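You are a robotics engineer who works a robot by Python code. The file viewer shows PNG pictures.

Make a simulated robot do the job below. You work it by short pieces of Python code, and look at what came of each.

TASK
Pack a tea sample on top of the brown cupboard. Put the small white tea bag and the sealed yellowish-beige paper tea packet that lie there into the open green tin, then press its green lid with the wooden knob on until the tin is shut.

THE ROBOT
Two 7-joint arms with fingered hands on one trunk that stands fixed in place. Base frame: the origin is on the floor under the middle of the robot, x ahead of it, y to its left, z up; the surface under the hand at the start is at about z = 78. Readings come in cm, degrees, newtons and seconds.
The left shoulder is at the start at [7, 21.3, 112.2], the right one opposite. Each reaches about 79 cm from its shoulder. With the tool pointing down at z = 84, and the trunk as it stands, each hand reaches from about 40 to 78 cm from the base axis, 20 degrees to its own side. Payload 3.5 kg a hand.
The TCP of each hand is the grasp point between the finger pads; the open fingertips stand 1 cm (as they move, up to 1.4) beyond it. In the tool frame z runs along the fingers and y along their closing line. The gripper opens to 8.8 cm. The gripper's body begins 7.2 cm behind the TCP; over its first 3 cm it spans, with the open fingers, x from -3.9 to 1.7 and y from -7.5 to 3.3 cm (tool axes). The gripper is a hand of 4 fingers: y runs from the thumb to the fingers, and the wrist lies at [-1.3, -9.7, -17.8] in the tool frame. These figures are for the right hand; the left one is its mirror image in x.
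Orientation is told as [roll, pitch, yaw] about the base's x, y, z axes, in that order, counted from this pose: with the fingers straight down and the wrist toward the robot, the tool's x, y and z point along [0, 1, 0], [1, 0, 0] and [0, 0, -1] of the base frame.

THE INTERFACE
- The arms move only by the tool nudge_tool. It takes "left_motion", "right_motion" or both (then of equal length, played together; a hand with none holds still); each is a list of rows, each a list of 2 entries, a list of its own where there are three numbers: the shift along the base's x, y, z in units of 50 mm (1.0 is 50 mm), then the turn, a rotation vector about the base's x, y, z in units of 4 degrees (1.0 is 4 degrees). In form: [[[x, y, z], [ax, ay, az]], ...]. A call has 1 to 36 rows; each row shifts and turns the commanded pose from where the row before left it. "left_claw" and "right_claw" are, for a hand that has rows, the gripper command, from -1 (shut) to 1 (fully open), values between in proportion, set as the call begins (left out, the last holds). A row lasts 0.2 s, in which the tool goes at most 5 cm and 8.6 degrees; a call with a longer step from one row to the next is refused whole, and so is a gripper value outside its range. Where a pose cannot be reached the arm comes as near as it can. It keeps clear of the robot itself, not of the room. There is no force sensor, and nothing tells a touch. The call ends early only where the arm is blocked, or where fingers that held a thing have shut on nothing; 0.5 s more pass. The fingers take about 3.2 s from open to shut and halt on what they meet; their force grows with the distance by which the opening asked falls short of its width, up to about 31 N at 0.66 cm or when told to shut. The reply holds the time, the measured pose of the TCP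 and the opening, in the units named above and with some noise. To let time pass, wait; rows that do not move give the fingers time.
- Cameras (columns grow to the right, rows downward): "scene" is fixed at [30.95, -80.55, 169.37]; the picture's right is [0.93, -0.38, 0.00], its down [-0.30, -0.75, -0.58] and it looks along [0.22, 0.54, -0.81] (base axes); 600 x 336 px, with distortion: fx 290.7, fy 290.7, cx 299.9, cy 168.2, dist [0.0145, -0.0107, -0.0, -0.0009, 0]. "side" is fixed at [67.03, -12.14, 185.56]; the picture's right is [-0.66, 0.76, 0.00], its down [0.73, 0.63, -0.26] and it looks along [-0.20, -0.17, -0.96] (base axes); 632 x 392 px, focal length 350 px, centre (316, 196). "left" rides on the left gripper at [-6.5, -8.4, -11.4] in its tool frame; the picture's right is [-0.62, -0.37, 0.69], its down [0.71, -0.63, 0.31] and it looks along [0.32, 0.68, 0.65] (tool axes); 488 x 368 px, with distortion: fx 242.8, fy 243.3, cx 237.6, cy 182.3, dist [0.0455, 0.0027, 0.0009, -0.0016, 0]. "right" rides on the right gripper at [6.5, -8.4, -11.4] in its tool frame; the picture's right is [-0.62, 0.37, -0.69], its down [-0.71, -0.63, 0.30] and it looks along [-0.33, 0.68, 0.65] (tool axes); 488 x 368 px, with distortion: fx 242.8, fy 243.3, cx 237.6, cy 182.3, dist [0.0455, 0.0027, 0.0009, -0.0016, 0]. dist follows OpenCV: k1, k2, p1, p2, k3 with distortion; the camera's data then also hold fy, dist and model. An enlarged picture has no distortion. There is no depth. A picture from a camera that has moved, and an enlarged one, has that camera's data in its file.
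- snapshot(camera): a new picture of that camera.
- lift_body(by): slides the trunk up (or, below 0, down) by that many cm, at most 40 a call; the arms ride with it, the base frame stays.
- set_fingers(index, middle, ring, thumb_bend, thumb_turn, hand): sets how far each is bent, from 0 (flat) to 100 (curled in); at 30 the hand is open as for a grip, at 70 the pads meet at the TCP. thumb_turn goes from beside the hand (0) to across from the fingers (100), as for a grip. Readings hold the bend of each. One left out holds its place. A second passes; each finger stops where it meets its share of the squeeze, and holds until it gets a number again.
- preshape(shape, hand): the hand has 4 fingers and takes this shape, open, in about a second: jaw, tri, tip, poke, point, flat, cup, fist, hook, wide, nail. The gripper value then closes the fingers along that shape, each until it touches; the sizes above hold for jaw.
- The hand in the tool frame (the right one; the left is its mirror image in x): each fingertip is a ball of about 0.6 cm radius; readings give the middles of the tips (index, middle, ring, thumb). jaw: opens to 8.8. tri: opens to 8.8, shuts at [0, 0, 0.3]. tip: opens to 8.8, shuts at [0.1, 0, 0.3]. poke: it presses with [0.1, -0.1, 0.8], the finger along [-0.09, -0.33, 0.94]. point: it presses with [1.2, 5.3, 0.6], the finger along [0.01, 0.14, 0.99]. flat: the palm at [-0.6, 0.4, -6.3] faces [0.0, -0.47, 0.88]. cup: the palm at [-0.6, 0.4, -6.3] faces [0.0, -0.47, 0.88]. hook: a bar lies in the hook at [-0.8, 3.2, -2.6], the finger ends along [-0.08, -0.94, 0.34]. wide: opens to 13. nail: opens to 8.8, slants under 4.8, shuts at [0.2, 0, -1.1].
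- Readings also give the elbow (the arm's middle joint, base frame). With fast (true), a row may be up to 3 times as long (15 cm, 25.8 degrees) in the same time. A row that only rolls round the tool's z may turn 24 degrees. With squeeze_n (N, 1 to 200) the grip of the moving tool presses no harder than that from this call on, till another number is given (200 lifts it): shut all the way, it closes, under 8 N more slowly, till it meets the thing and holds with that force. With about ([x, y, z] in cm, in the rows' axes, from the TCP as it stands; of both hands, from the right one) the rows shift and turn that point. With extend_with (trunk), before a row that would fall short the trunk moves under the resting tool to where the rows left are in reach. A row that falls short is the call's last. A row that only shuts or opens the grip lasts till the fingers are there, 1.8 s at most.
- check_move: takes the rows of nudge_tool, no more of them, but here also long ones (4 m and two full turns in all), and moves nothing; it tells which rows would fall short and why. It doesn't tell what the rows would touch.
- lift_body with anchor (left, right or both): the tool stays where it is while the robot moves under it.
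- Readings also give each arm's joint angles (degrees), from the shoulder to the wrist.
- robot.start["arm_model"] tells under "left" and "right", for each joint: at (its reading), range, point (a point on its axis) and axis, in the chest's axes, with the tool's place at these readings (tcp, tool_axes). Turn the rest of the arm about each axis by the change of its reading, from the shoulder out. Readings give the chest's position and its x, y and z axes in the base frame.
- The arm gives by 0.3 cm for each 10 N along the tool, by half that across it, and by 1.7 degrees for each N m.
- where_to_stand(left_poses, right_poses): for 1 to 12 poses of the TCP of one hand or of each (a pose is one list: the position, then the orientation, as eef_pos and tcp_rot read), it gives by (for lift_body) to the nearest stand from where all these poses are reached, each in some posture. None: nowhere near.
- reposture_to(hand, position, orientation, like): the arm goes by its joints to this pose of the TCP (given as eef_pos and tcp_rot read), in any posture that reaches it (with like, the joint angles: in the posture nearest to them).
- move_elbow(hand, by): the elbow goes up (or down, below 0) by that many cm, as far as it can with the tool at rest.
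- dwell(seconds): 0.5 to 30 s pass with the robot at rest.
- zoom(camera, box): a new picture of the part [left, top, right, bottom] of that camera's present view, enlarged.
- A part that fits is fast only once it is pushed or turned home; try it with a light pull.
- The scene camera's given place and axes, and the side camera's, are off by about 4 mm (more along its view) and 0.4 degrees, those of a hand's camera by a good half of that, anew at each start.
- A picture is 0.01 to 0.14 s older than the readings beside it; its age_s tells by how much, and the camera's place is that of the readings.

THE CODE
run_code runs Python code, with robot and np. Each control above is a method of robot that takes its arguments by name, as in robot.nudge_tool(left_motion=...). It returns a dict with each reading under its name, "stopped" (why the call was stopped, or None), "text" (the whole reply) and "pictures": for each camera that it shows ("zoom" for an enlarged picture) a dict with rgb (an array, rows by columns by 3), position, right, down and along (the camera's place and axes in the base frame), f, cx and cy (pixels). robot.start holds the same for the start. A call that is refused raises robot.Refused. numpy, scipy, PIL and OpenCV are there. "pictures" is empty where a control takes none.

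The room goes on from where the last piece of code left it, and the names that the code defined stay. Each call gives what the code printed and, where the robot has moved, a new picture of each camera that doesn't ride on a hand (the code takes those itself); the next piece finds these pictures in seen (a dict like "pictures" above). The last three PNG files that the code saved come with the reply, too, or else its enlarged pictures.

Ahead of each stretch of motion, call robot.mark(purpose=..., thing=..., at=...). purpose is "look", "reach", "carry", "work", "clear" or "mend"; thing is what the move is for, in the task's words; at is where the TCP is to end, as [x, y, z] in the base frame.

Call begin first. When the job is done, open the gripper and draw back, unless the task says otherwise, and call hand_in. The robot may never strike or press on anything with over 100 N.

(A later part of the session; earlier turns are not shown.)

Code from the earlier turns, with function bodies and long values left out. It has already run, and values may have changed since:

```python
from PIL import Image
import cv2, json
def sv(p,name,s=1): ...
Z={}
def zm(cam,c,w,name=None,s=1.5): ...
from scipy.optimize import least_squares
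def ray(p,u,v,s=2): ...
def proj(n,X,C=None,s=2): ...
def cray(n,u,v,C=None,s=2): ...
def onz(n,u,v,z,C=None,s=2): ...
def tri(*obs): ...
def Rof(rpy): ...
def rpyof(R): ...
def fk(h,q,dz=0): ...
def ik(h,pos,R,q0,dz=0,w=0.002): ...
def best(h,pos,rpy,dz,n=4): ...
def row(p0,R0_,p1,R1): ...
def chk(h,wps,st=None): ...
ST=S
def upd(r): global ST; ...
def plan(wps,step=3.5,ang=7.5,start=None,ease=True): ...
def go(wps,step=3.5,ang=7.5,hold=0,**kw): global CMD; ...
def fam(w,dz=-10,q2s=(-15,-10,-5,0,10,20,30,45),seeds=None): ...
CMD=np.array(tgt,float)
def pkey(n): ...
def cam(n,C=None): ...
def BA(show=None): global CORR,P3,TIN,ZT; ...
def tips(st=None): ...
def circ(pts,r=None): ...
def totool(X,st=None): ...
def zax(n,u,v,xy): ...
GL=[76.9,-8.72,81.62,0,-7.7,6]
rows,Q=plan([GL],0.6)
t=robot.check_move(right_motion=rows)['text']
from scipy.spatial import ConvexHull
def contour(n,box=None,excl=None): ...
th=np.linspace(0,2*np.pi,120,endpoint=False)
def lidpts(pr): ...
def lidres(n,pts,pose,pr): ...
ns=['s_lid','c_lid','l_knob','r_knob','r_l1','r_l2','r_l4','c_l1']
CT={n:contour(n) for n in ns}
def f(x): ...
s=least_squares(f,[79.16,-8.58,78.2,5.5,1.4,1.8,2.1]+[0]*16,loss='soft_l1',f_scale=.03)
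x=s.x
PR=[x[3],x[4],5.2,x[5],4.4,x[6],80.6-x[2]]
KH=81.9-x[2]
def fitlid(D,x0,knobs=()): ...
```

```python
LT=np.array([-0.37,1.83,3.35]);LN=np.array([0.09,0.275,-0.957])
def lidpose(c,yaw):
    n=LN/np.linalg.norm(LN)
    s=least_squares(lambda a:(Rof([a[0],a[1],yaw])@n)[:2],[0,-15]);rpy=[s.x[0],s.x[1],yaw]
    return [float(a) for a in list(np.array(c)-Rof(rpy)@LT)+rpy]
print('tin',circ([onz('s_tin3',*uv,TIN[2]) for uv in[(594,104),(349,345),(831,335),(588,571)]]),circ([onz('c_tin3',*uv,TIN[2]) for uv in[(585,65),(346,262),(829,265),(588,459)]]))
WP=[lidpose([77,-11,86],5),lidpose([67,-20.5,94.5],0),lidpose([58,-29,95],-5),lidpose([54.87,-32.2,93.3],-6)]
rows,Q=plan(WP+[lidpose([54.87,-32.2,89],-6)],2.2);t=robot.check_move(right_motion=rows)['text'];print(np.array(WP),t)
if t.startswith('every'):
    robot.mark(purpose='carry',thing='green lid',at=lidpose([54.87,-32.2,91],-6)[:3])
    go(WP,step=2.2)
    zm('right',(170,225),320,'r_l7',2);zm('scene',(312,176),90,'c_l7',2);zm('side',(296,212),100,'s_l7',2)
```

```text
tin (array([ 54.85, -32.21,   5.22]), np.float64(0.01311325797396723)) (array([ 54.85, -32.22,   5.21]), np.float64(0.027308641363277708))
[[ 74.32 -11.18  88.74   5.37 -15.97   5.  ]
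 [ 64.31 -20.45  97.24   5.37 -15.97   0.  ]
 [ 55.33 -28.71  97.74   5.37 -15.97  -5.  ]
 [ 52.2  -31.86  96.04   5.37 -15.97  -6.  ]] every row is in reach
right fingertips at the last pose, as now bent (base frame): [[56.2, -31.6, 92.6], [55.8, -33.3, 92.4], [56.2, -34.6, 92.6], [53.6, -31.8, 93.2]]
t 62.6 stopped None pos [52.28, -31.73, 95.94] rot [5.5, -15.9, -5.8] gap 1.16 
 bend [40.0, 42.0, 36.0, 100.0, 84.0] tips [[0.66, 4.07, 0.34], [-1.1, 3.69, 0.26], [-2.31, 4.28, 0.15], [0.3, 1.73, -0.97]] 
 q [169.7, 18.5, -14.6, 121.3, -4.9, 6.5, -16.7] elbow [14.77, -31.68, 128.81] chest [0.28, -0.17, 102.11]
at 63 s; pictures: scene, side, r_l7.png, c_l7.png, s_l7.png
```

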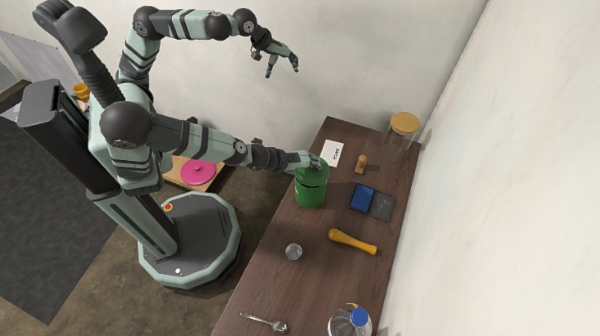

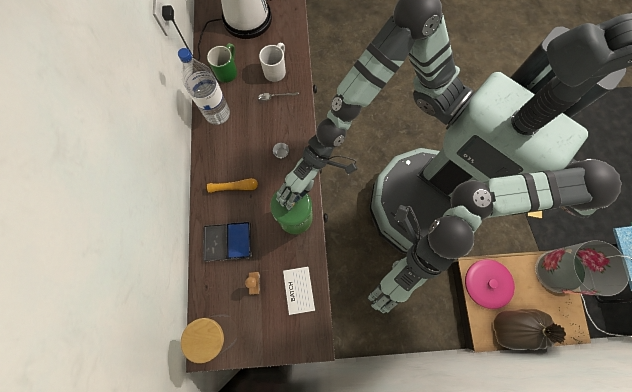

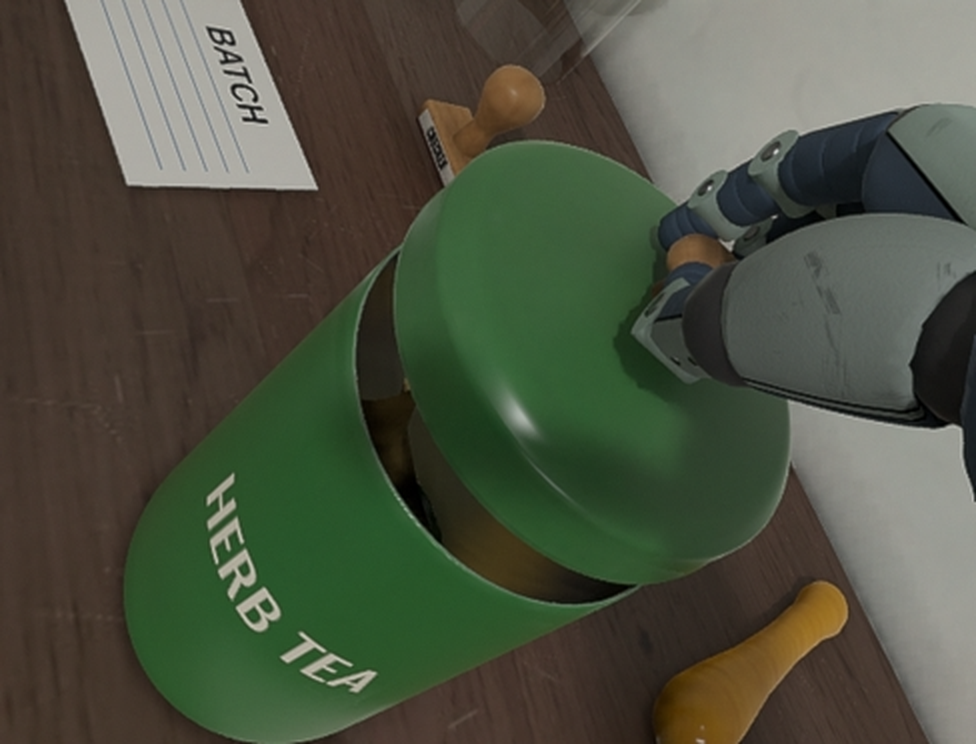

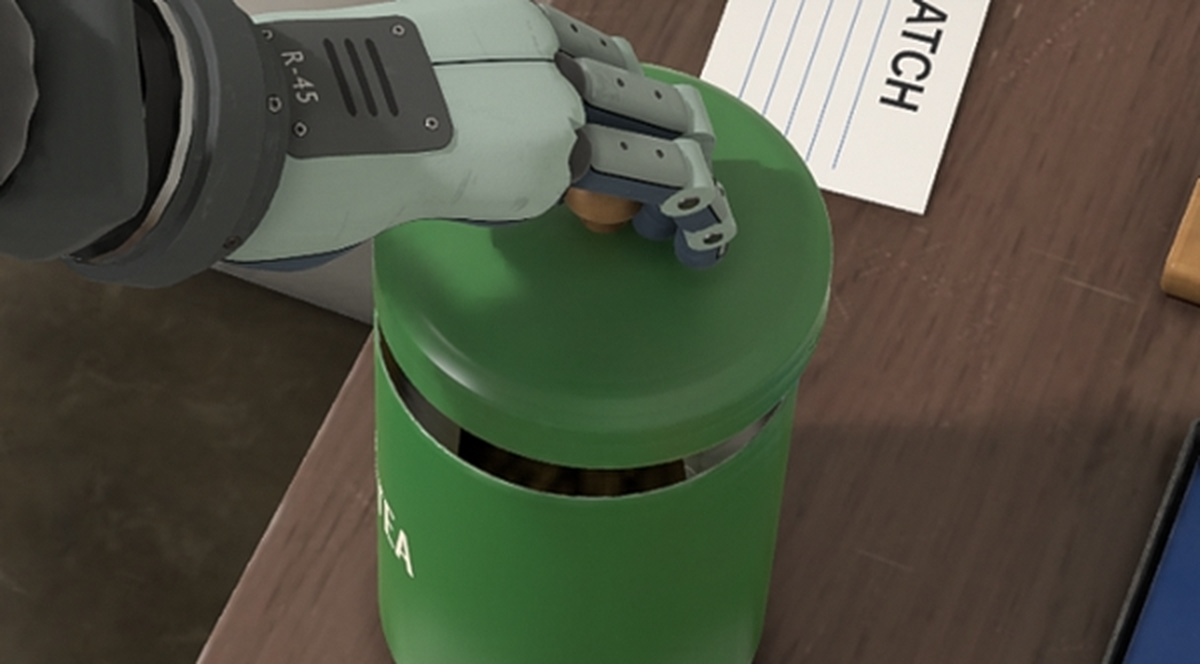

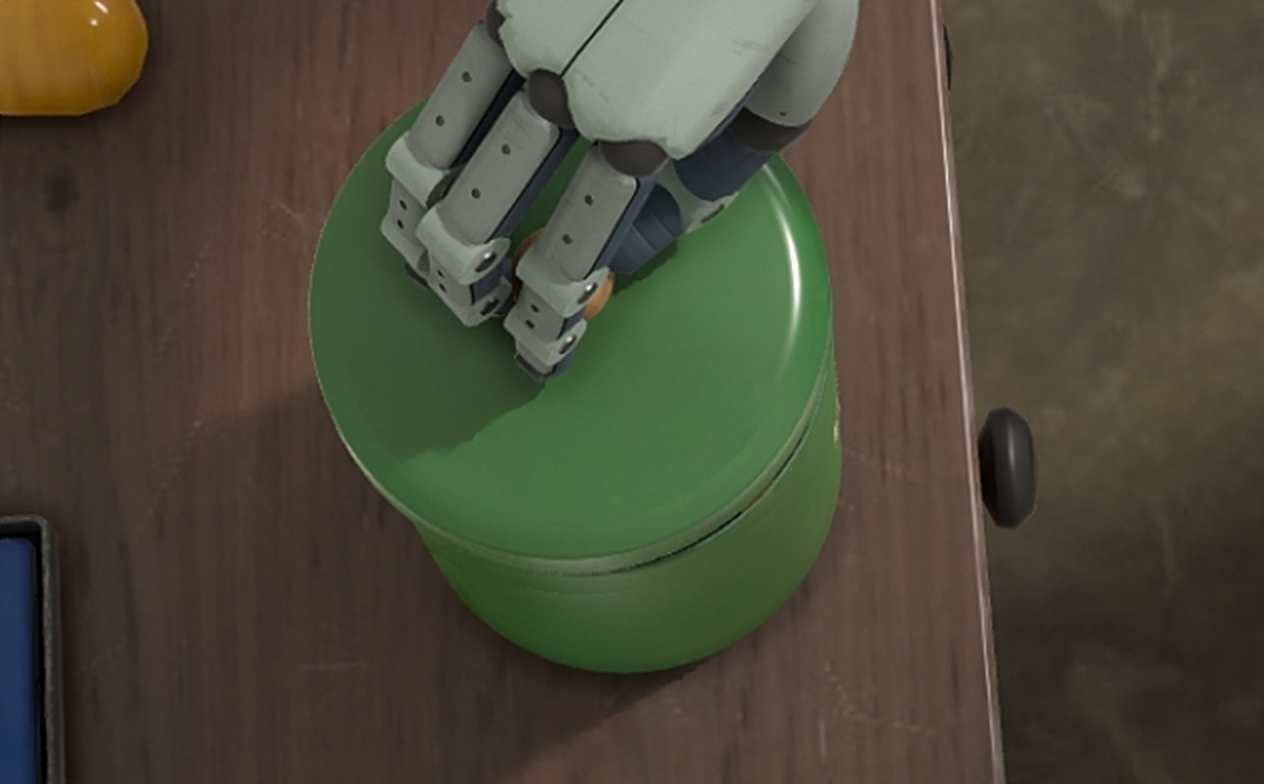

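```python
from scipy.ndimage import map_coordinates
def big(n):
    return cv2.GaussianBlur(cv2.resize(np.asarray(Z[n]['rgb']).astype(np.float32),None,fx=2,fy=2,interpolation=cv2.INTER_CUBIC),(0,0),0.8)
def sil(n,pose,pr,m=110):
    X=lidpts(pr)@cv2.Rodrigues(np.radians([pose[3],pose[4],0]))[0].T+pose[:3]
    P=proj(n,X);P=P[ConvexHull(P).vertices];P=np.vstack([P,P[:1]])
    L=np.concatenate([[0],np.cumsum(np.linalg.norm(np.diff(P,axis=0),axis=1))]);t=np.linspace(0,L[-1],m,endpoint=False)
    return np.column_stack([np.interp(t,L,P[:,0]),np.interp(t,L,P[:,1])])
def overlay(n,pose,tin=None,name=None):
    im=np.clip(big(n)*1.2,0,255).astype(np.uint8).copy()
    for u,v in sil(n,pose,PR): cv2.circle(im,(int(round(u)),int(round(v))),1,(255,0,0),-1)
    if tin is not None:
        for u,v in proj(n,np.column_stack([tin[0]+5.21*np.cos(th),tin[1]+5.21*np.sin(th),th*0+tin[2]])): cv2.circle(im,(int(round(u)),int(round(v))),1,(0,255,255),-1)
    Image.fromarray(im).save(name or n+'_o.png')
D7={'r_l7':[(530,139),(480,152),(440,190),(405,238),(394,300),(405,378),(450,466),(520,539),(580,574),(640,585),(700,569),(760,533),(790,440),(600,153),(660,190)],
'c_l7':[(670,68),(760,109),(815,182),(832,260),(820,335),(775,403),(700,452),(605,469),(520,457),(440,417),(385,345),(373,260)],
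's_l7':[(400,118),(345,182),(309,300),(325,400),(380,490),(450,545),(570,573),(680,548),(770,480),(832,330),(815,215)]}
RM={'r_l7':[(372,277),(355,350),(370,440),(420,525),(490,583),(560,604),(620,595)],'c_l7':[(405,410),(460,463),(530,492),(590,497),(680,480),(750,440)]}
for n,L in RM.items():
    def f(x): return [np.hypot(*(onz(n,u,v,x[2])[:2]-x[:2]))-5.21 for u,v in L]
    print(n,'rim',least_squares(f,[54.85,-32.2,91.5]).x,circ([onz(n,u,v,TIN[2]) for u,v in L],5.21))
for ks in(['r_l7'],['c_l7'],['c_l7','s_l7'],['r_l7','c_l7','s_l7']): p,nrm=fitlid({k:D7[k] for k in ks},[54.9,-32.1,93.2,0,0])
for k in D7: overlay(k,p,[54.85,-32.21,TIN[2]])
```

```text
r_l7 rim [ 54.82 -32.04  91.69] (array([ 54.91, -32.09,   5.2 ]), np.float64(0.04975429394780306))
c_l7 rim [ 54.64 -32.47  92.09] (array([ 54.79, -32.16,   5.2 ]), np.float64(0.04911069292258752))
lid [ 54.97 -32.08  93.56   0.17  -0.18] res 0.008 0.03 tool [-0.37  1.95  3.01] [0.089, 0.271, -0.958]
lid [ 54.98 -32.43  93.5   -0.72  -2.17] res 0.017 0.06 tool [-0.72  1.98  3.04] [0.102, 0.236, -0.966]
lid [ 55.08 -32.3   93.26  -0.77  -2.76] res 0.016 0.07 tool [-0.6   2.01  3.31] [0.102, 0.226, -0.969]
lid [ 55.09 -32.24  93.39   0.68  -1.36] res 0.041 0.2 tool [-0.53  2.04  3.2 ] [0.079, 0.252, -0.964]
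at 63 s; pictures: r_l7_o.png, c_l7_o.png, s_l7_o.png
```

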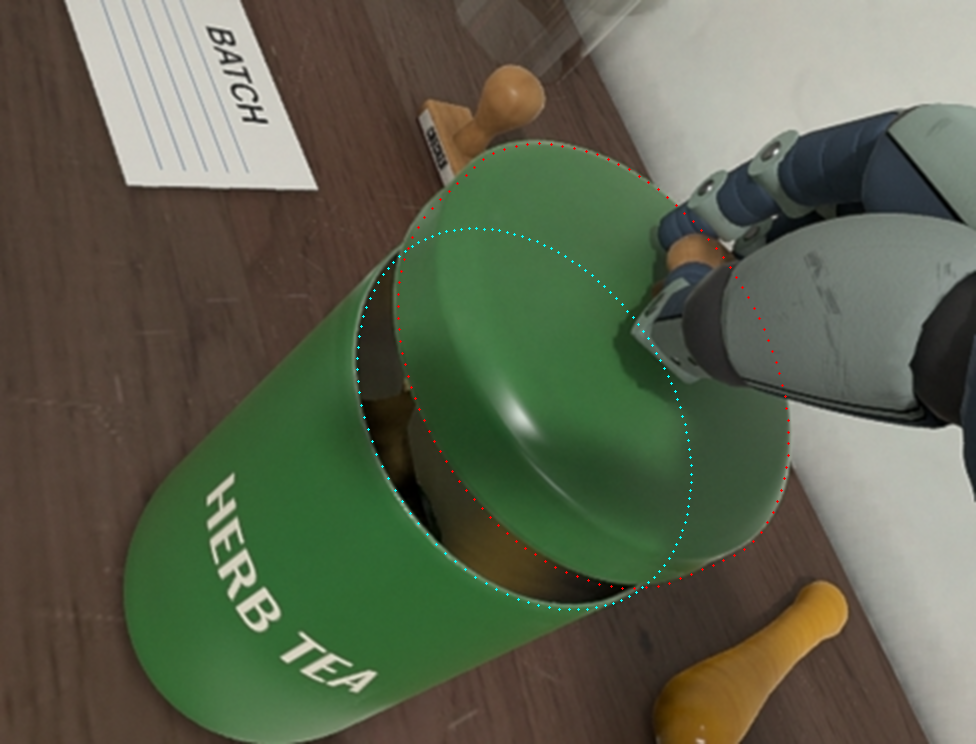

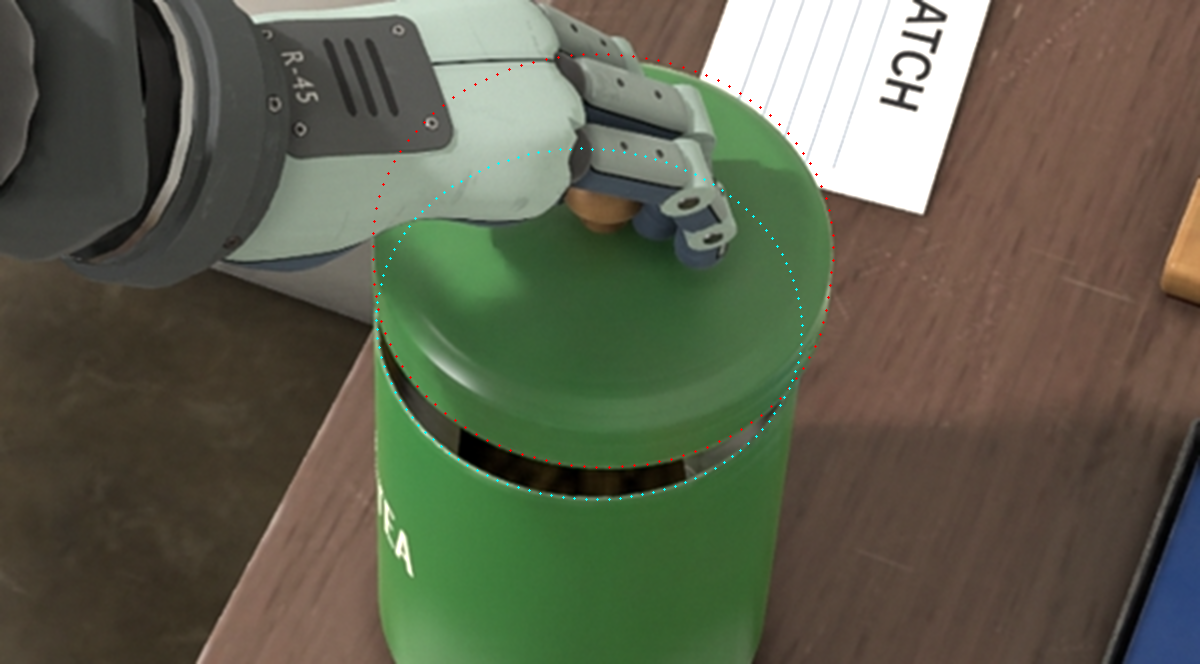

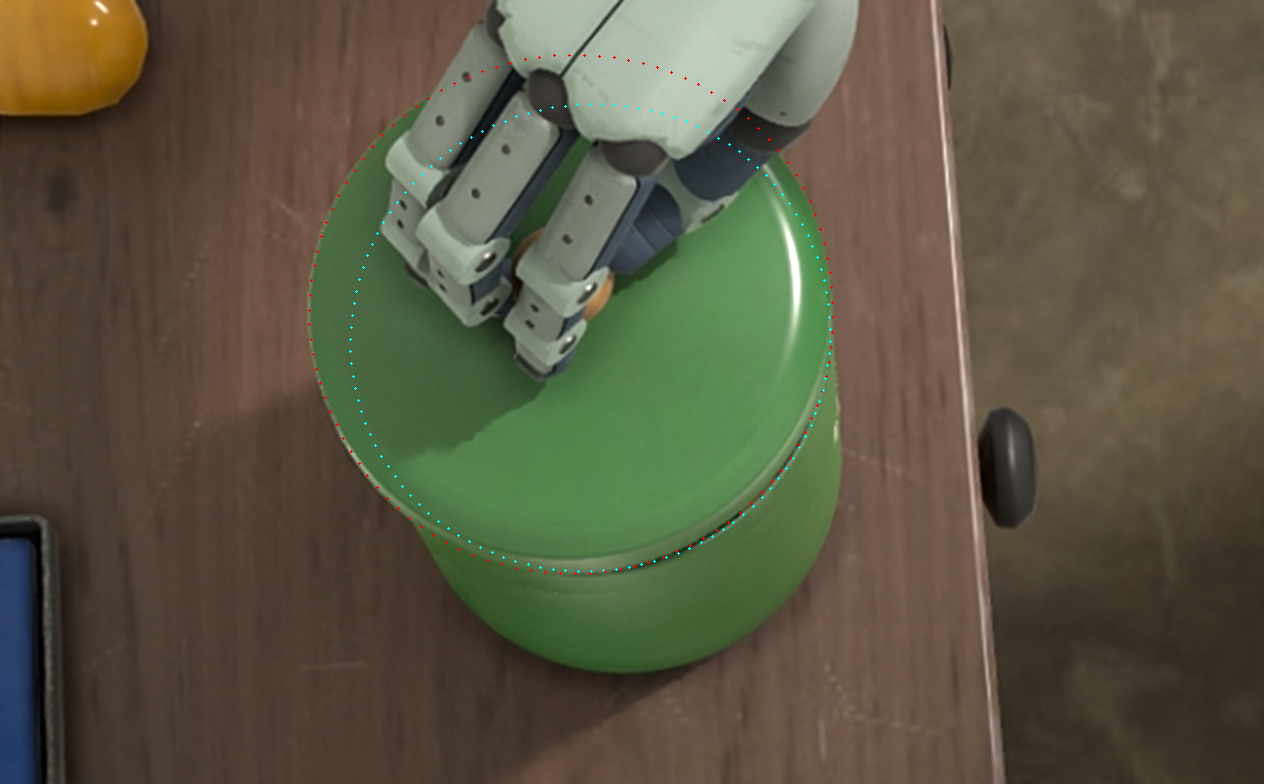

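```python
def edges(n,pose,pr,w=12):
    im=big(n);P=sil(n,pose,pr,160);T=np.roll(P,-1,0)-np.roll(P,1,0);T/=np.linalg.norm(T,axis=1)[:,None]
    N=np.column_stack([T[:,1],-T[:,0]]);N*=np.sign(((P-P.mean(0))*N).sum(1))[:,None]
    ts=np.arange(-w-6,w+6.1,.5);out=[];H,W=im.shape[:2]
    for p_,n_,t_ in zip(P,N,T):
        if not(20<p_[0]<W-20 and 20<p_[1]<H-20): continue
        prof=np.mean([np.column_stack([map_coordinates(im[...,c],[p_[1]+ts*n_[1]+k*t_[1],p_[0]+ts*n_[0]+k*t_[0]],order=1) for c in range(3)]) for k in(-3,0,3)],0)
        a,b=prof[:6].mean(0),prof[-6:].mean(0)
        if not(a[1]>1.15*a[0] and a[1]>1.2*a[2]) or b[1]>1.03*b[0]: continue
        g=np.linalg.norm(np.gradient(prof,axis=0),axis=1);g[:12]=0;g[-12:]=0
        pk=[i for i in range(13,len(g)-13) if g[i]>=g[i-1] and g[i]>=g[i+1] and g[i]>.6*g.max()]
        if pk: out.append(p_+n_*ts[pk[-1]])
    return np.array(out)
ns=['s_lid','c_lid','l_knob','r_knob','r_l1','r_l2','r_l4','c_l1']
E={n:edges(n,np.array([79.2,-8.55,78.18,0,0]),PR,15) for n in ns}
def f(x):
    pr=[x[0],x[1],5.25,x[2],4.7,x[3],2.4]
    return np.concatenate([lidres(n,E[n],np.array([*(np.array([79.17,-8.57,78.2])+x[4+3*i:7+3*i]),0,0]),pr) for i,n in enumerate(ns)]+[x[4:]*.4,[(x[3]-2.05)*.3]])
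s=least_squares(f,[5.48,1.4,1.8,2.05]+[0]*24,loss='soft_l1',f_scale=.02);x=s.x;print(x[:4],'\n',x[4:].reshape(-1,3),np.median(np.abs(s.fun)))
PR=[x[0],x[1],5.25,x[2],4.7,x[3],2.4]
E7={k:edges(k,p,PR,11) for k in D7};print({k:len(v) for k,v in E7.items()})
E7['s_l7']=np.vstack([E7['s_l7'],[(570,572),(620,567),(680,547),(730,517),(770,480),(800,435)]])
for ks in(['r_l7'],['c_l7'],['c_l7','s_l7'],['r_l7','c_l7','s_l7']): p,nrm=fitlid({k:E7[k] for k in ks},[54.9,-32.1,93.2,0,0])
```

```text
[5.49 1.51 1.84 2.05] 
 [[-0.01 -0.05  0.05]
 [-0.01 -0.03 -0.09]
 [ 0.03 -0.05 -0.14]
 [ 0.02 -0.03  0.07]
 [ 0.05  0.12 -0.03]
 [ 0.11  0.17  0.08]
 [ 0.09  0.11  0.03]
 [-0.02 -0.09 -0.07]] 0.007859151546690195
{'r_l7': 127, 'c_l7': 96, 's_l7': 70}
lid [ 55.01 -32.1   93.49  -0.18   0.03] res 0.009 0.21 tool [-0.39  1.98  3.08] [0.095, 0.274, -0.957]
lid [ 54.97 -32.4   93.48  -0.06   0.44] res 0.007 0.28 tool [-0.69  1.96  3.06] [0.094, 0.281, -0.955]
lid [ 55.05 -32.31  93.3   -0.1    0.16] res 0.019 0.26 tool [-0.61  1.99  3.27] [0.094, 0.276, -0.956]
lid [ 55.1  -32.25  93.32   0.08  -0.23] res 0.056 0.24 tool [-0.55  2.03  3.27] [0.09, 0.27, -0.959]
at 63 s; pictures: none, as the robot has not moved
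```

```python
W=CMD+[-0.19,0.08,-1.5,0,0,0]
robot.mark(purpose='carry',thing='green lid',at=[float(W[0]),float(W[1]),92.7])
go([W],step=0.7)
zm('right',(170,225),320,'r_l8',2);zm('scene',(312,176),70,'c_l8',2);zm('side',(296,212),100,'s_l8',2)
p0=p+[-0.19,0.08,-1.5,0,0]
E8={k:edges(k,p0,PR,11) for k in('r_l8','c_l8','s_l8')}
for ks in(['r_l8'],['c_l8'],['c_l8','s_l8']): p8,nrm=fitlid({k:E8[k] for k in ks},p0)
```

```text
t 64.0 stopped None pos [52.12, -31.76, 94.48] rot [5.5, -15.9, -5.8] gap 1.16 
 bend [40.0, 42.0, 36.0, 100.0, 84.0] tips [[0.66, 4.07, 0.34], [-1.1, 3.69, 0.26], [-2.31, 4.28, 0.15], [0.3, 1.73, -0.97]] 
 q [168.3, 19.3, -14.9, 122.7, -5.4, 9.3, -17.7] elbow [15.47, -31.88, 128.62] chest [0.28, -0.17, 102.11]
lid [ 54.72 -32.21  92.03  -0.81  -1.47] res 0.017 0.3 tool [-0.48  1.86  3.05] [0.104, 0.248, -0.963]
lid [ 54.76 -32.29  92.     0.65  -0.08] res 0.007 0.25 tool [-0.56  1.9   3.08] [0.081, 0.274, -0.958]
lid [ 54.81 -32.24  91.91   0.97   0.44] res 0.014 0.34 tool [-0.51  1.91  3.18] [0.076, 0.283, -0.956]
at 64 s; pictures: scene, side, r_l8.png, c_l8.png, s_l8.png
```

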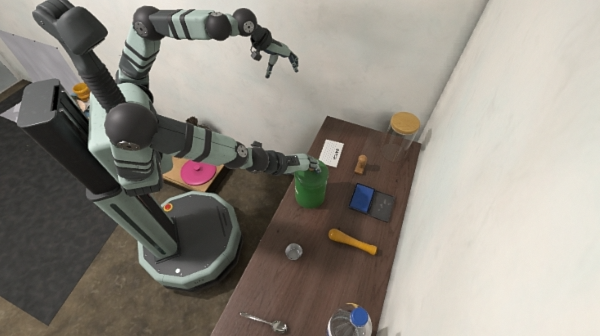

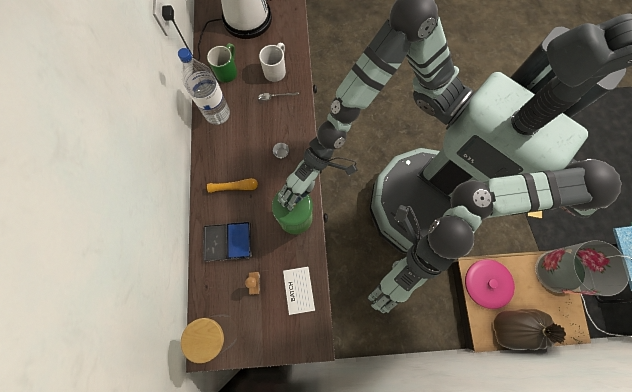

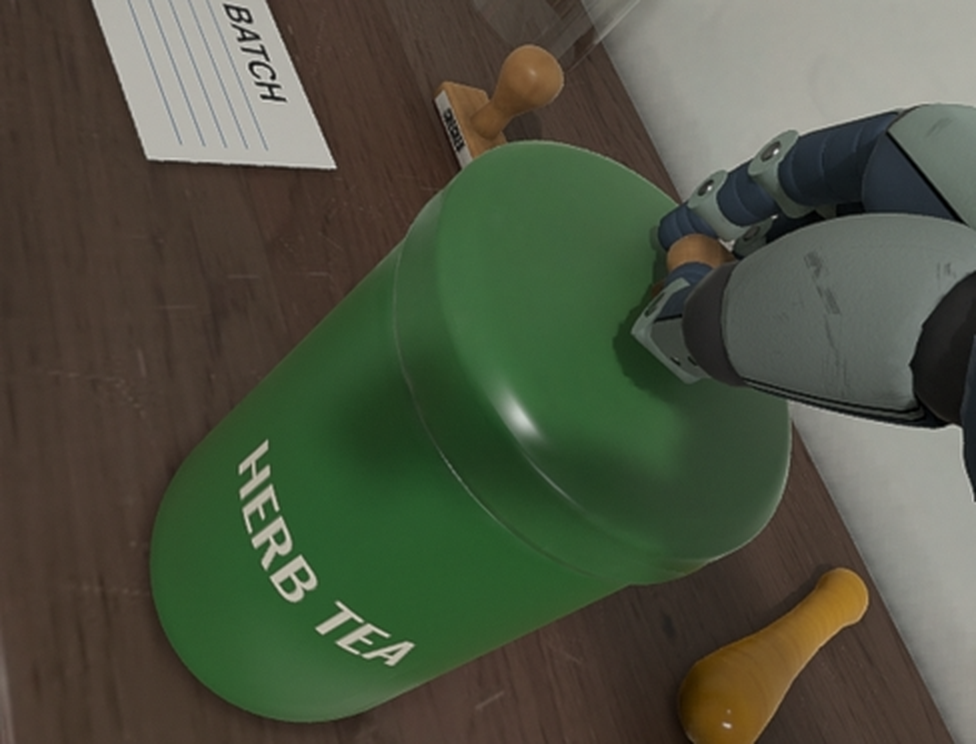

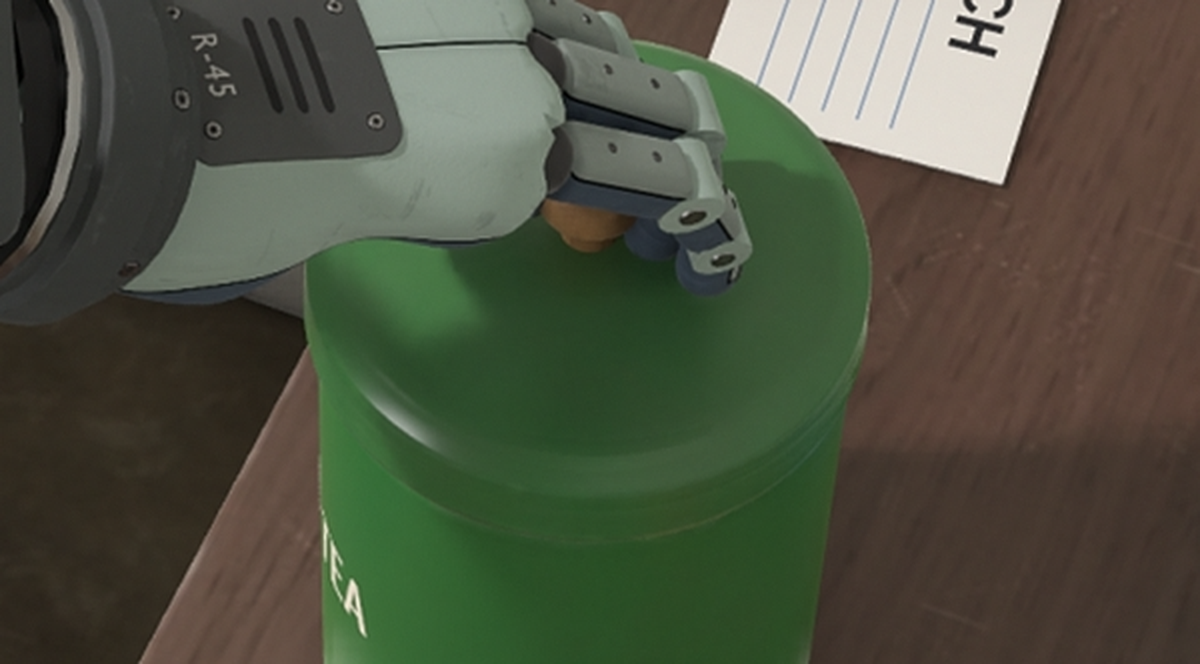

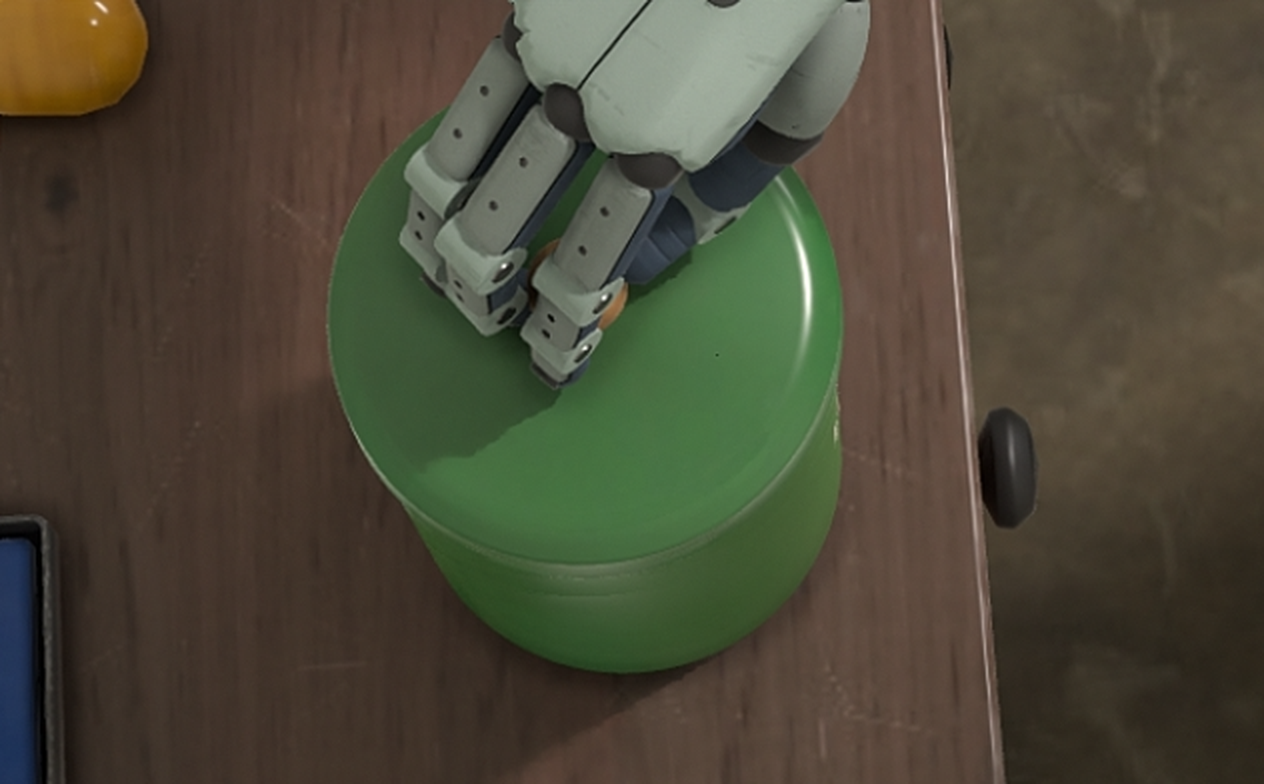

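```python
W=CMD+[0.02,0.03,-1.5,0,0,0]
robot.mark(purpose='work',thing='press the green lid on the tin',at=[float(W[0]),float(W[1]),92.2])
go([W],step=0.3)
def look(tag,p0):
    zm('right',(170,225),320,'r_'+tag,2);zm('scene',(312,176),70,'c_'+tag,2);zm('side',(296,212),100,'s_'+tag,2)
    p0=np.array(p0,float)
    for it in range(2):
        E={k+tag:edges(k+tag,p0,PR,13 if it==0 else 7) for k in('c_','s_')}
        p0,nrm=fitlid(E,p0)
    print('cmd',CMD,'lag',np.array(ST['right_eef_pos'])-CMD[:3])
    return p0
p9=look('l9',[54.85,-32.21,90.5,0,0])
```

```text
t 65.6 stopped None pos [52.0, -31.69, 93.13] rot [5.5, -15.9, -5.8] gap 1.16 
 bend [40.0, 42.0, 36.0, 100.0, 84.0] tips [[0.66, 4.07, 0.34], [-1.1, 3.69, 0.26], [-2.31, 4.28, 0.15], [0.3, 1.73, -0.97]] 
 q [166.3, 20.0, -14.8, 123.3, -5.9, 11.8, -18.6] elbow [16.34, -32.26, 127.89] chest [0.29, -0.17, 102.11]
lid [ 54.82 -32.22  90.43   2.45  -2.44] res 0.019 0.26 tool [-0.56  2.01  3.34] [0.046, 0.237, -0.97]
lid [ 54.82 -32.21  90.46   2.16  -1.58] res 0.018 0.14 tool [-0.55  2.02  3.31] [0.053, 0.251, -0.967]
cmd [ 52.03 -31.75  93.04   5.37 -15.97  -6.  ] lag [-0.03  0.06  0.09]
at 66 s; pictures: scene, side, r_l9.png, c_l9.png, s_l9.png
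```

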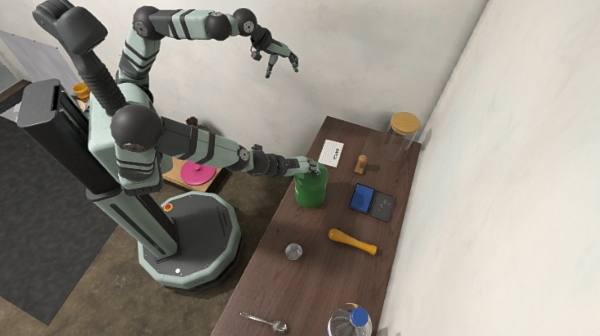

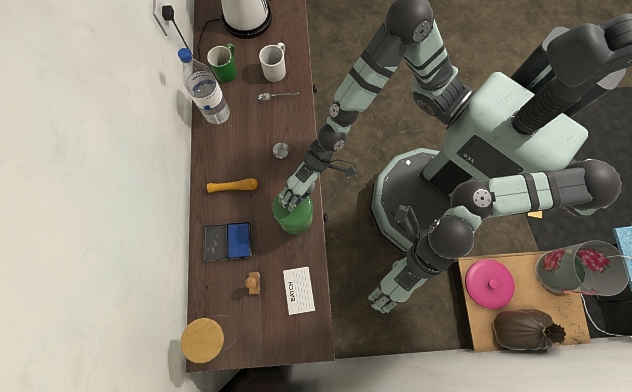

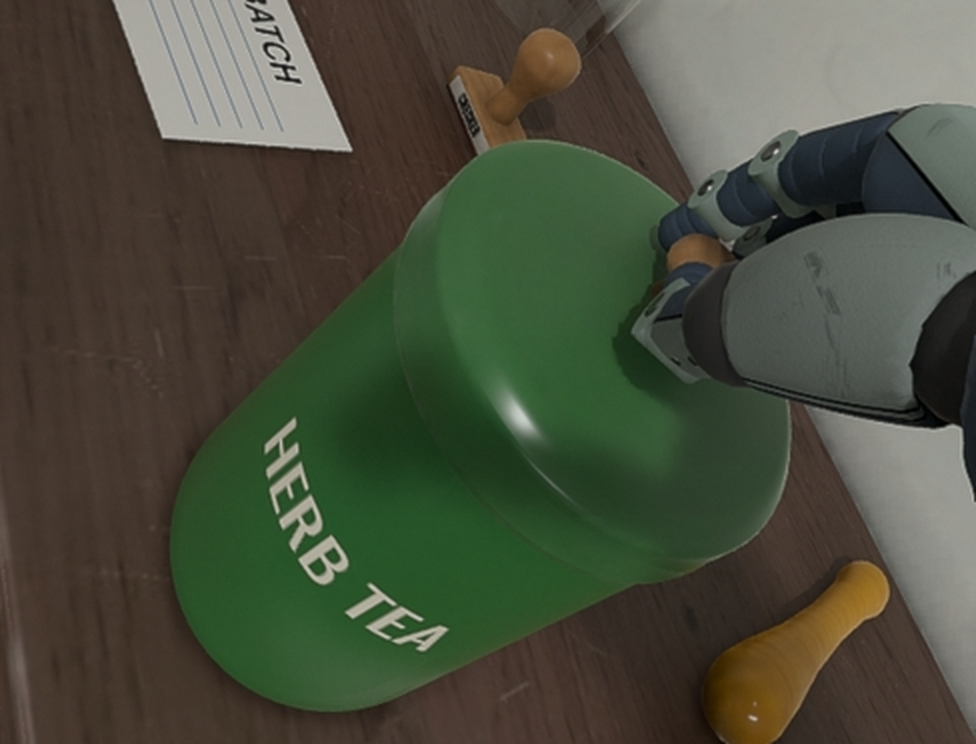

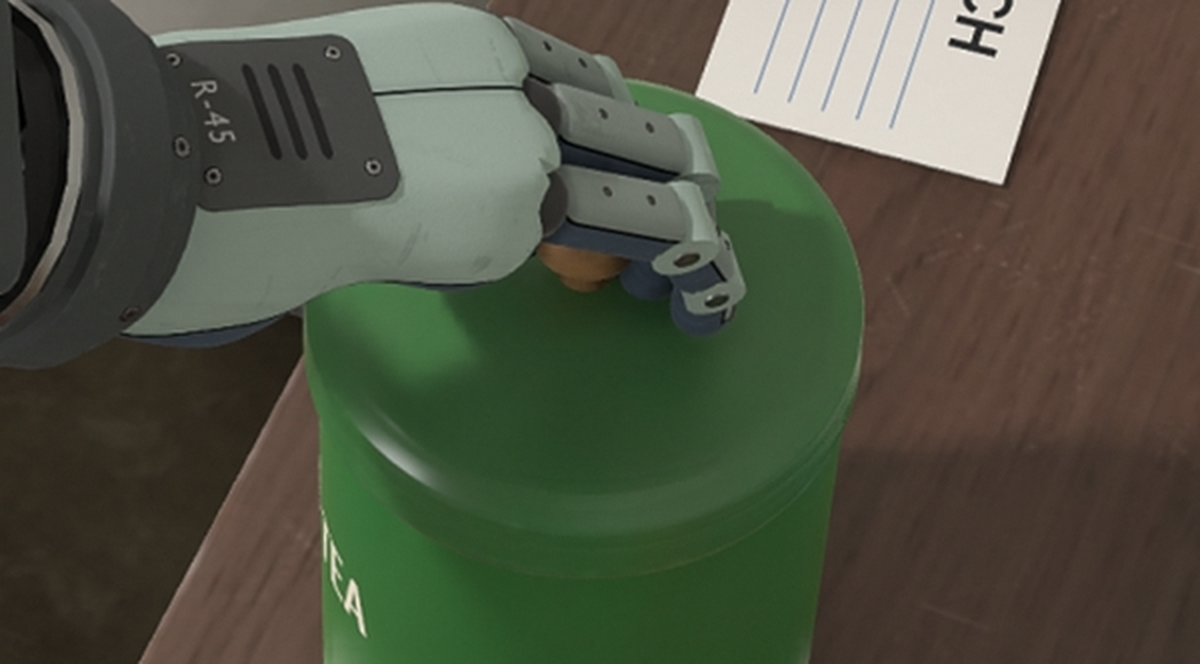

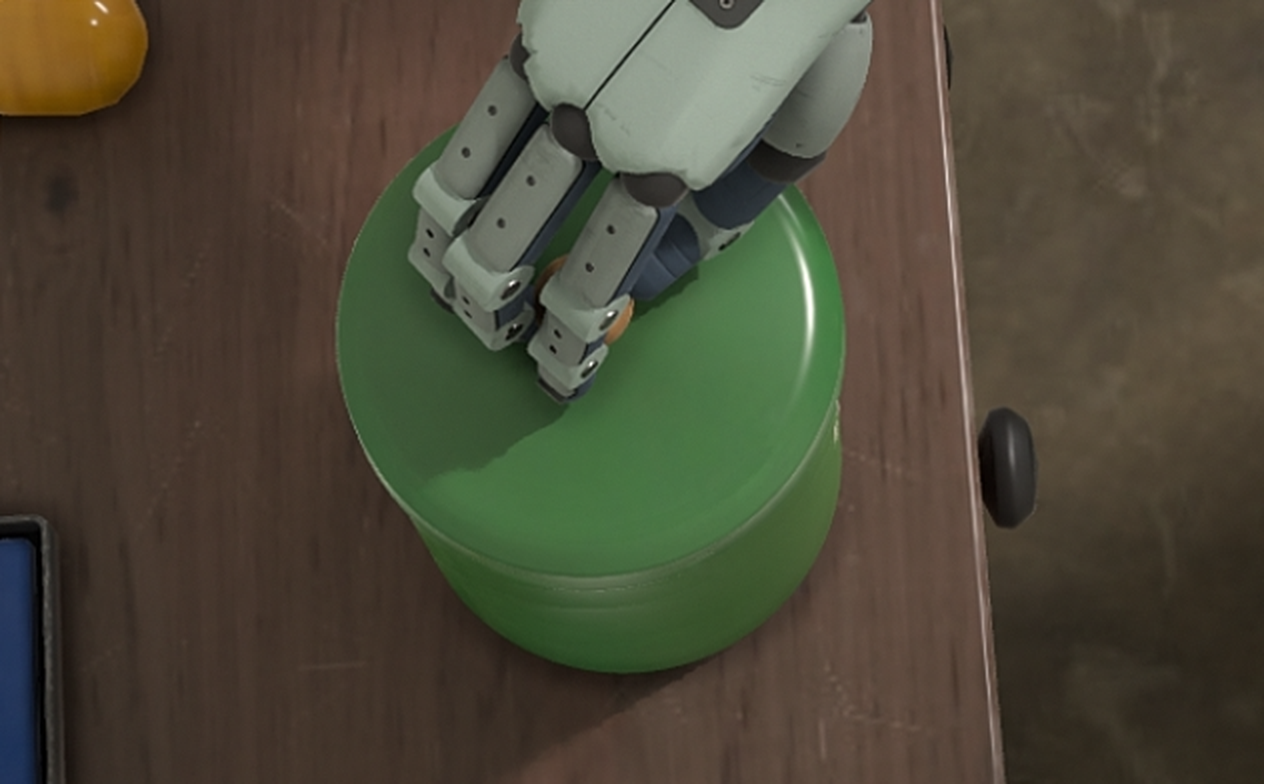

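```python
def edgez(n):
    # lid's far edge against the white card in the scene zoom, and skirt's lower edge
    im=big(n);o=[]
    for u in(705,715,725):
        col=im[60:170,u,0];g=-np.gradient(col);i=g.argmax();w=np.clip(g[i-4:i+5],0,None);o.append(60+(np.arange(i-4,i+5)*w).sum()/w.sum())
    return np.round(o,1)
W=CMD+[0,0,-0.8,0,0,0]
robot.mark(purpose='work',thing='press the green lid on the tin',at=[float(a) for a in W[:3]])
go([W],step=0.2)
p10=look('l10',[54.85,-32.21,90.1,0,0]);print([edgez('c_l%d'%i) for i in(8,9,10)])
```

```text
t 67.1 stopped None pos [52.13, -31.67, 92.64] rot [5.3, -16.6, -5.7] gap 1.16 
 bend [39.0, 41.0, 36.0, 100.0, 84.0] tips [[0.66, 4.07, 0.34], [-1.06, 3.69, 0.27], [-2.31, 4.28, 0.15], [0.3, 1.73, -0.97]] 
 q [165.3, 20.6, -14.9, 123.6, -6.4, 13.7, -19.3] elbow [16.66, -32.57, 127.99] chest [0.24, -0.14, 102.06]
lid [ 54.87 -32.21  90.09   2.61  -0.7 ] res 0.019 0.26 tool [-0.57  1.94  3.2 ] [0.042, 0.278, -0.96]
lid [ 54.87 -32.2   90.12   2.16   0.18] res 0.015 0.14 tool [-0.55  1.94  3.17] [0.051, 0.292, -0.955]
cmd [ 52.03 -31.75  92.24   5.37 -15.97  -6.  ] lag [0.1  0.08 0.4 ]
Traceback (most recent call last):
  File "code46", line 11, in <module>
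    p10=look('l10',[54.85,-32.21,90.1,0,0]);print([edgez('c_l%d'%i) for i in(8,9,10)])
                                                   ~~~~~^^^^^^^^^^^
  File "code46", line 6, in edgez
    col=im[60:170,u,0];g=-np.gradient(col);i=g.argmax();w=np.clip(g[i-4:i+5],0,None);o.append(60+(np.arange(i-4,i+5)*w).sum()/w.sum())
                                                                                                  ~~~~~~~~~~~~~~~~~~^~
ValueError: operands could not be broadcast together with shapes (9,) (0,)
at 67 s; pictures: scene, side, r_l10.png, c_l10.png, s_l10.png
```

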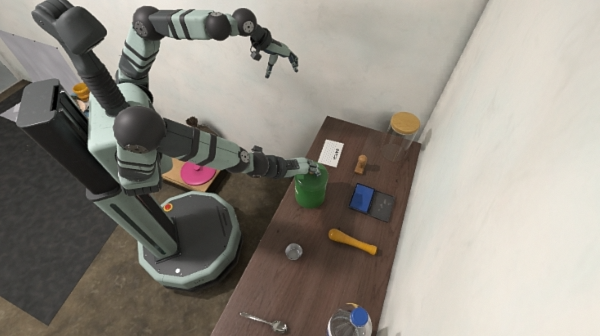

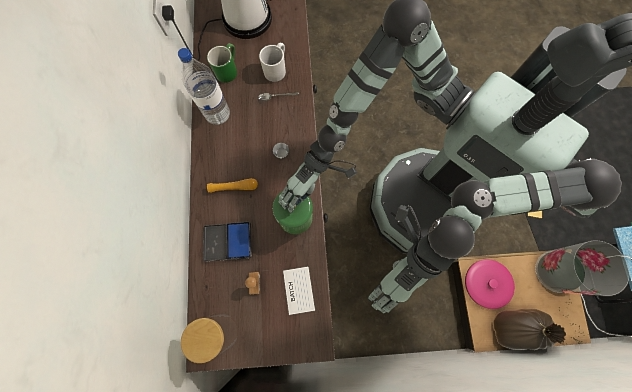

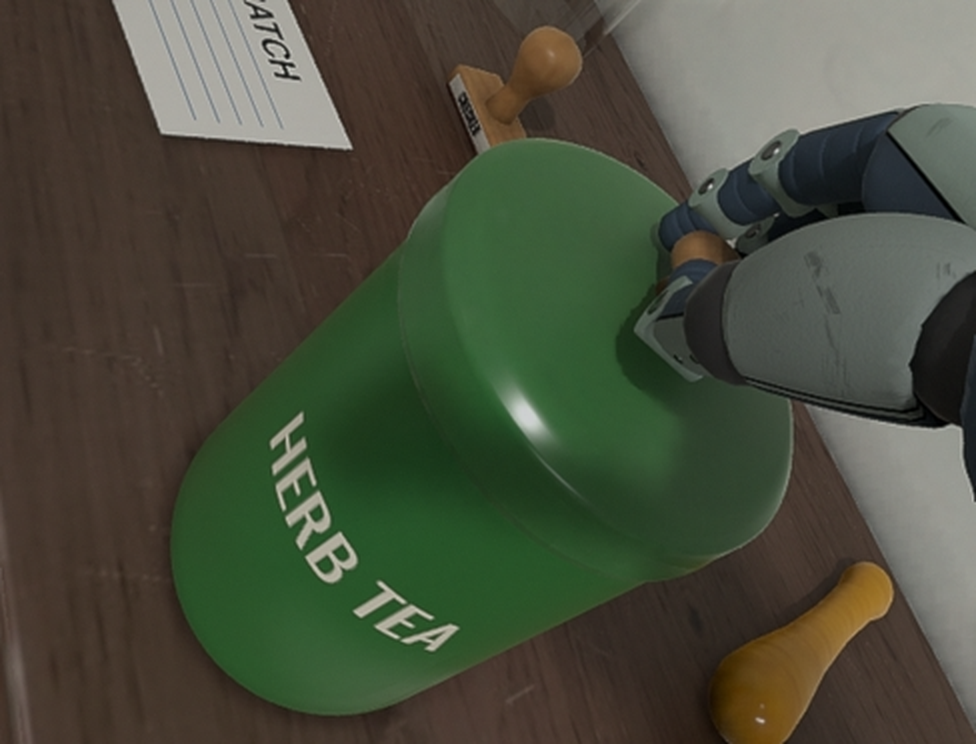

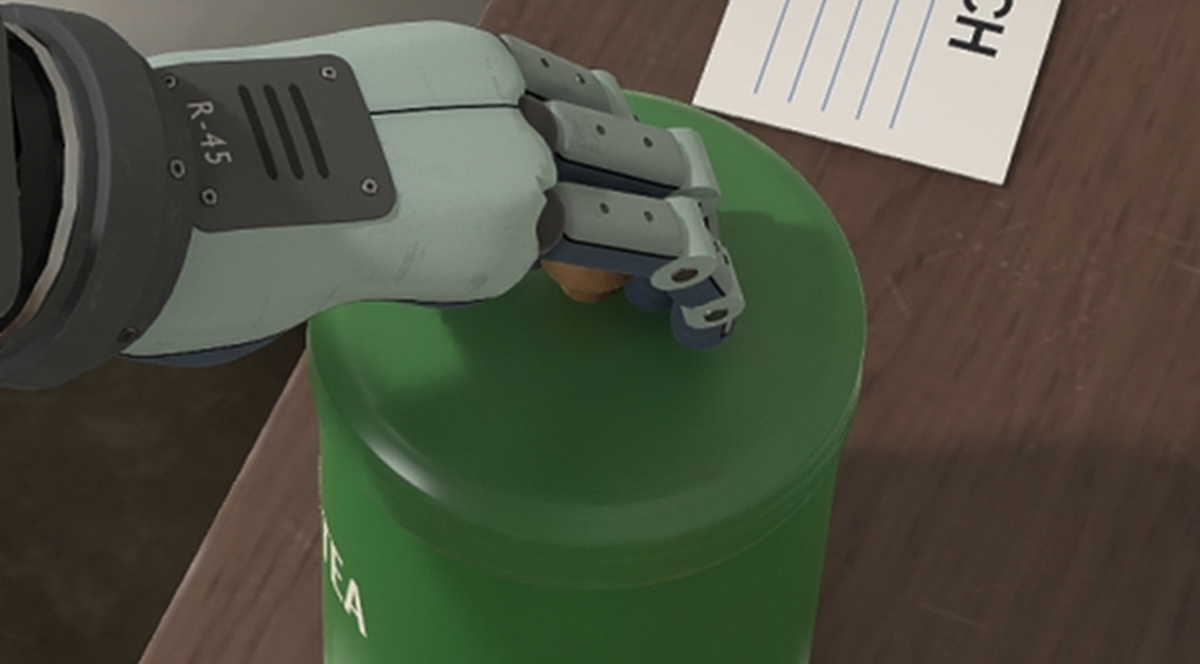

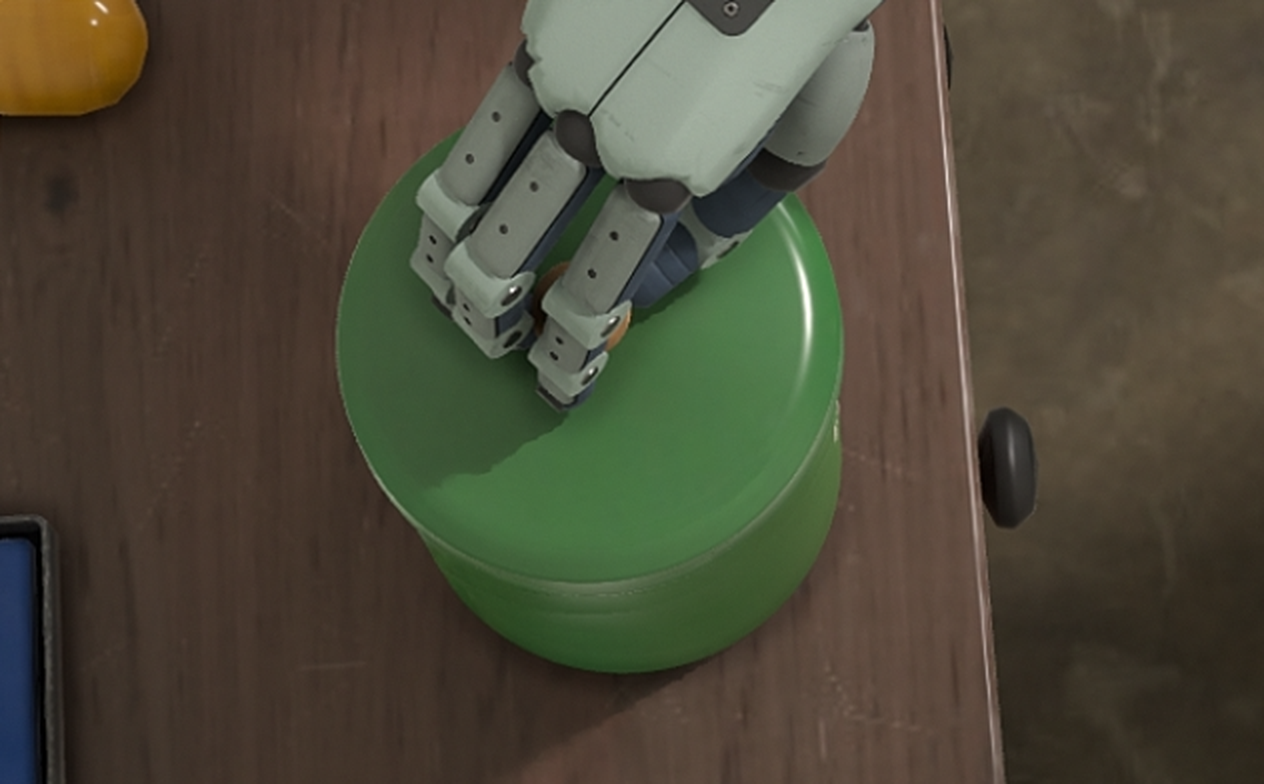

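```python
W=CMD+[-0.1,0,-0.65,0,0.8,0]
robot.mark(purpose='work',thing='press the green lid home',at=[float(a) for a in W[:3]])
go([W],step=0.2,hold=1)
p11=look('l11',[54.85,-32.21,90.1,0,0])
```

```text
t 68.8 stopped None pos [52.17, -31.62, 92.5] rot [5.0, -16.9, -5.8] gap 1.11 
 bend [40.0, 42.0, 36.0, 100.0, 74.0] tips [[0.61, 3.86, 0.32], [-1.21, 3.79, 0.15], [-2.31, 4.28, 0.15], [1.01, 2.01, -1.34]] 
 q [164.7, 20.5, -14.7, 123.6, -6.4, 14.4, -19.3] elbow [16.6, -32.41, 127.79] chest [0.23, -0.03, 102.13]
lid [ 54.86 -32.17  90.08   2.28  -0.84] res 0.017 0.26 tool [-0.55  1.91  3.07] [0.043, 0.28, -0.959]
lid [ 54.86 -32.17  90.08   2.17  -0.86] res 0.013 0.13 tool [-0.55  1.91  3.07] [0.045, 0.28, -0.959]
cmd [ 51.93 -31.75  91.59   5.37 -15.17  -6.  ] lag [0.24 0.13 0.91]
at 69 s; pictures: scene, side, r_l11.png, c_l11.png, s_l11.png
```

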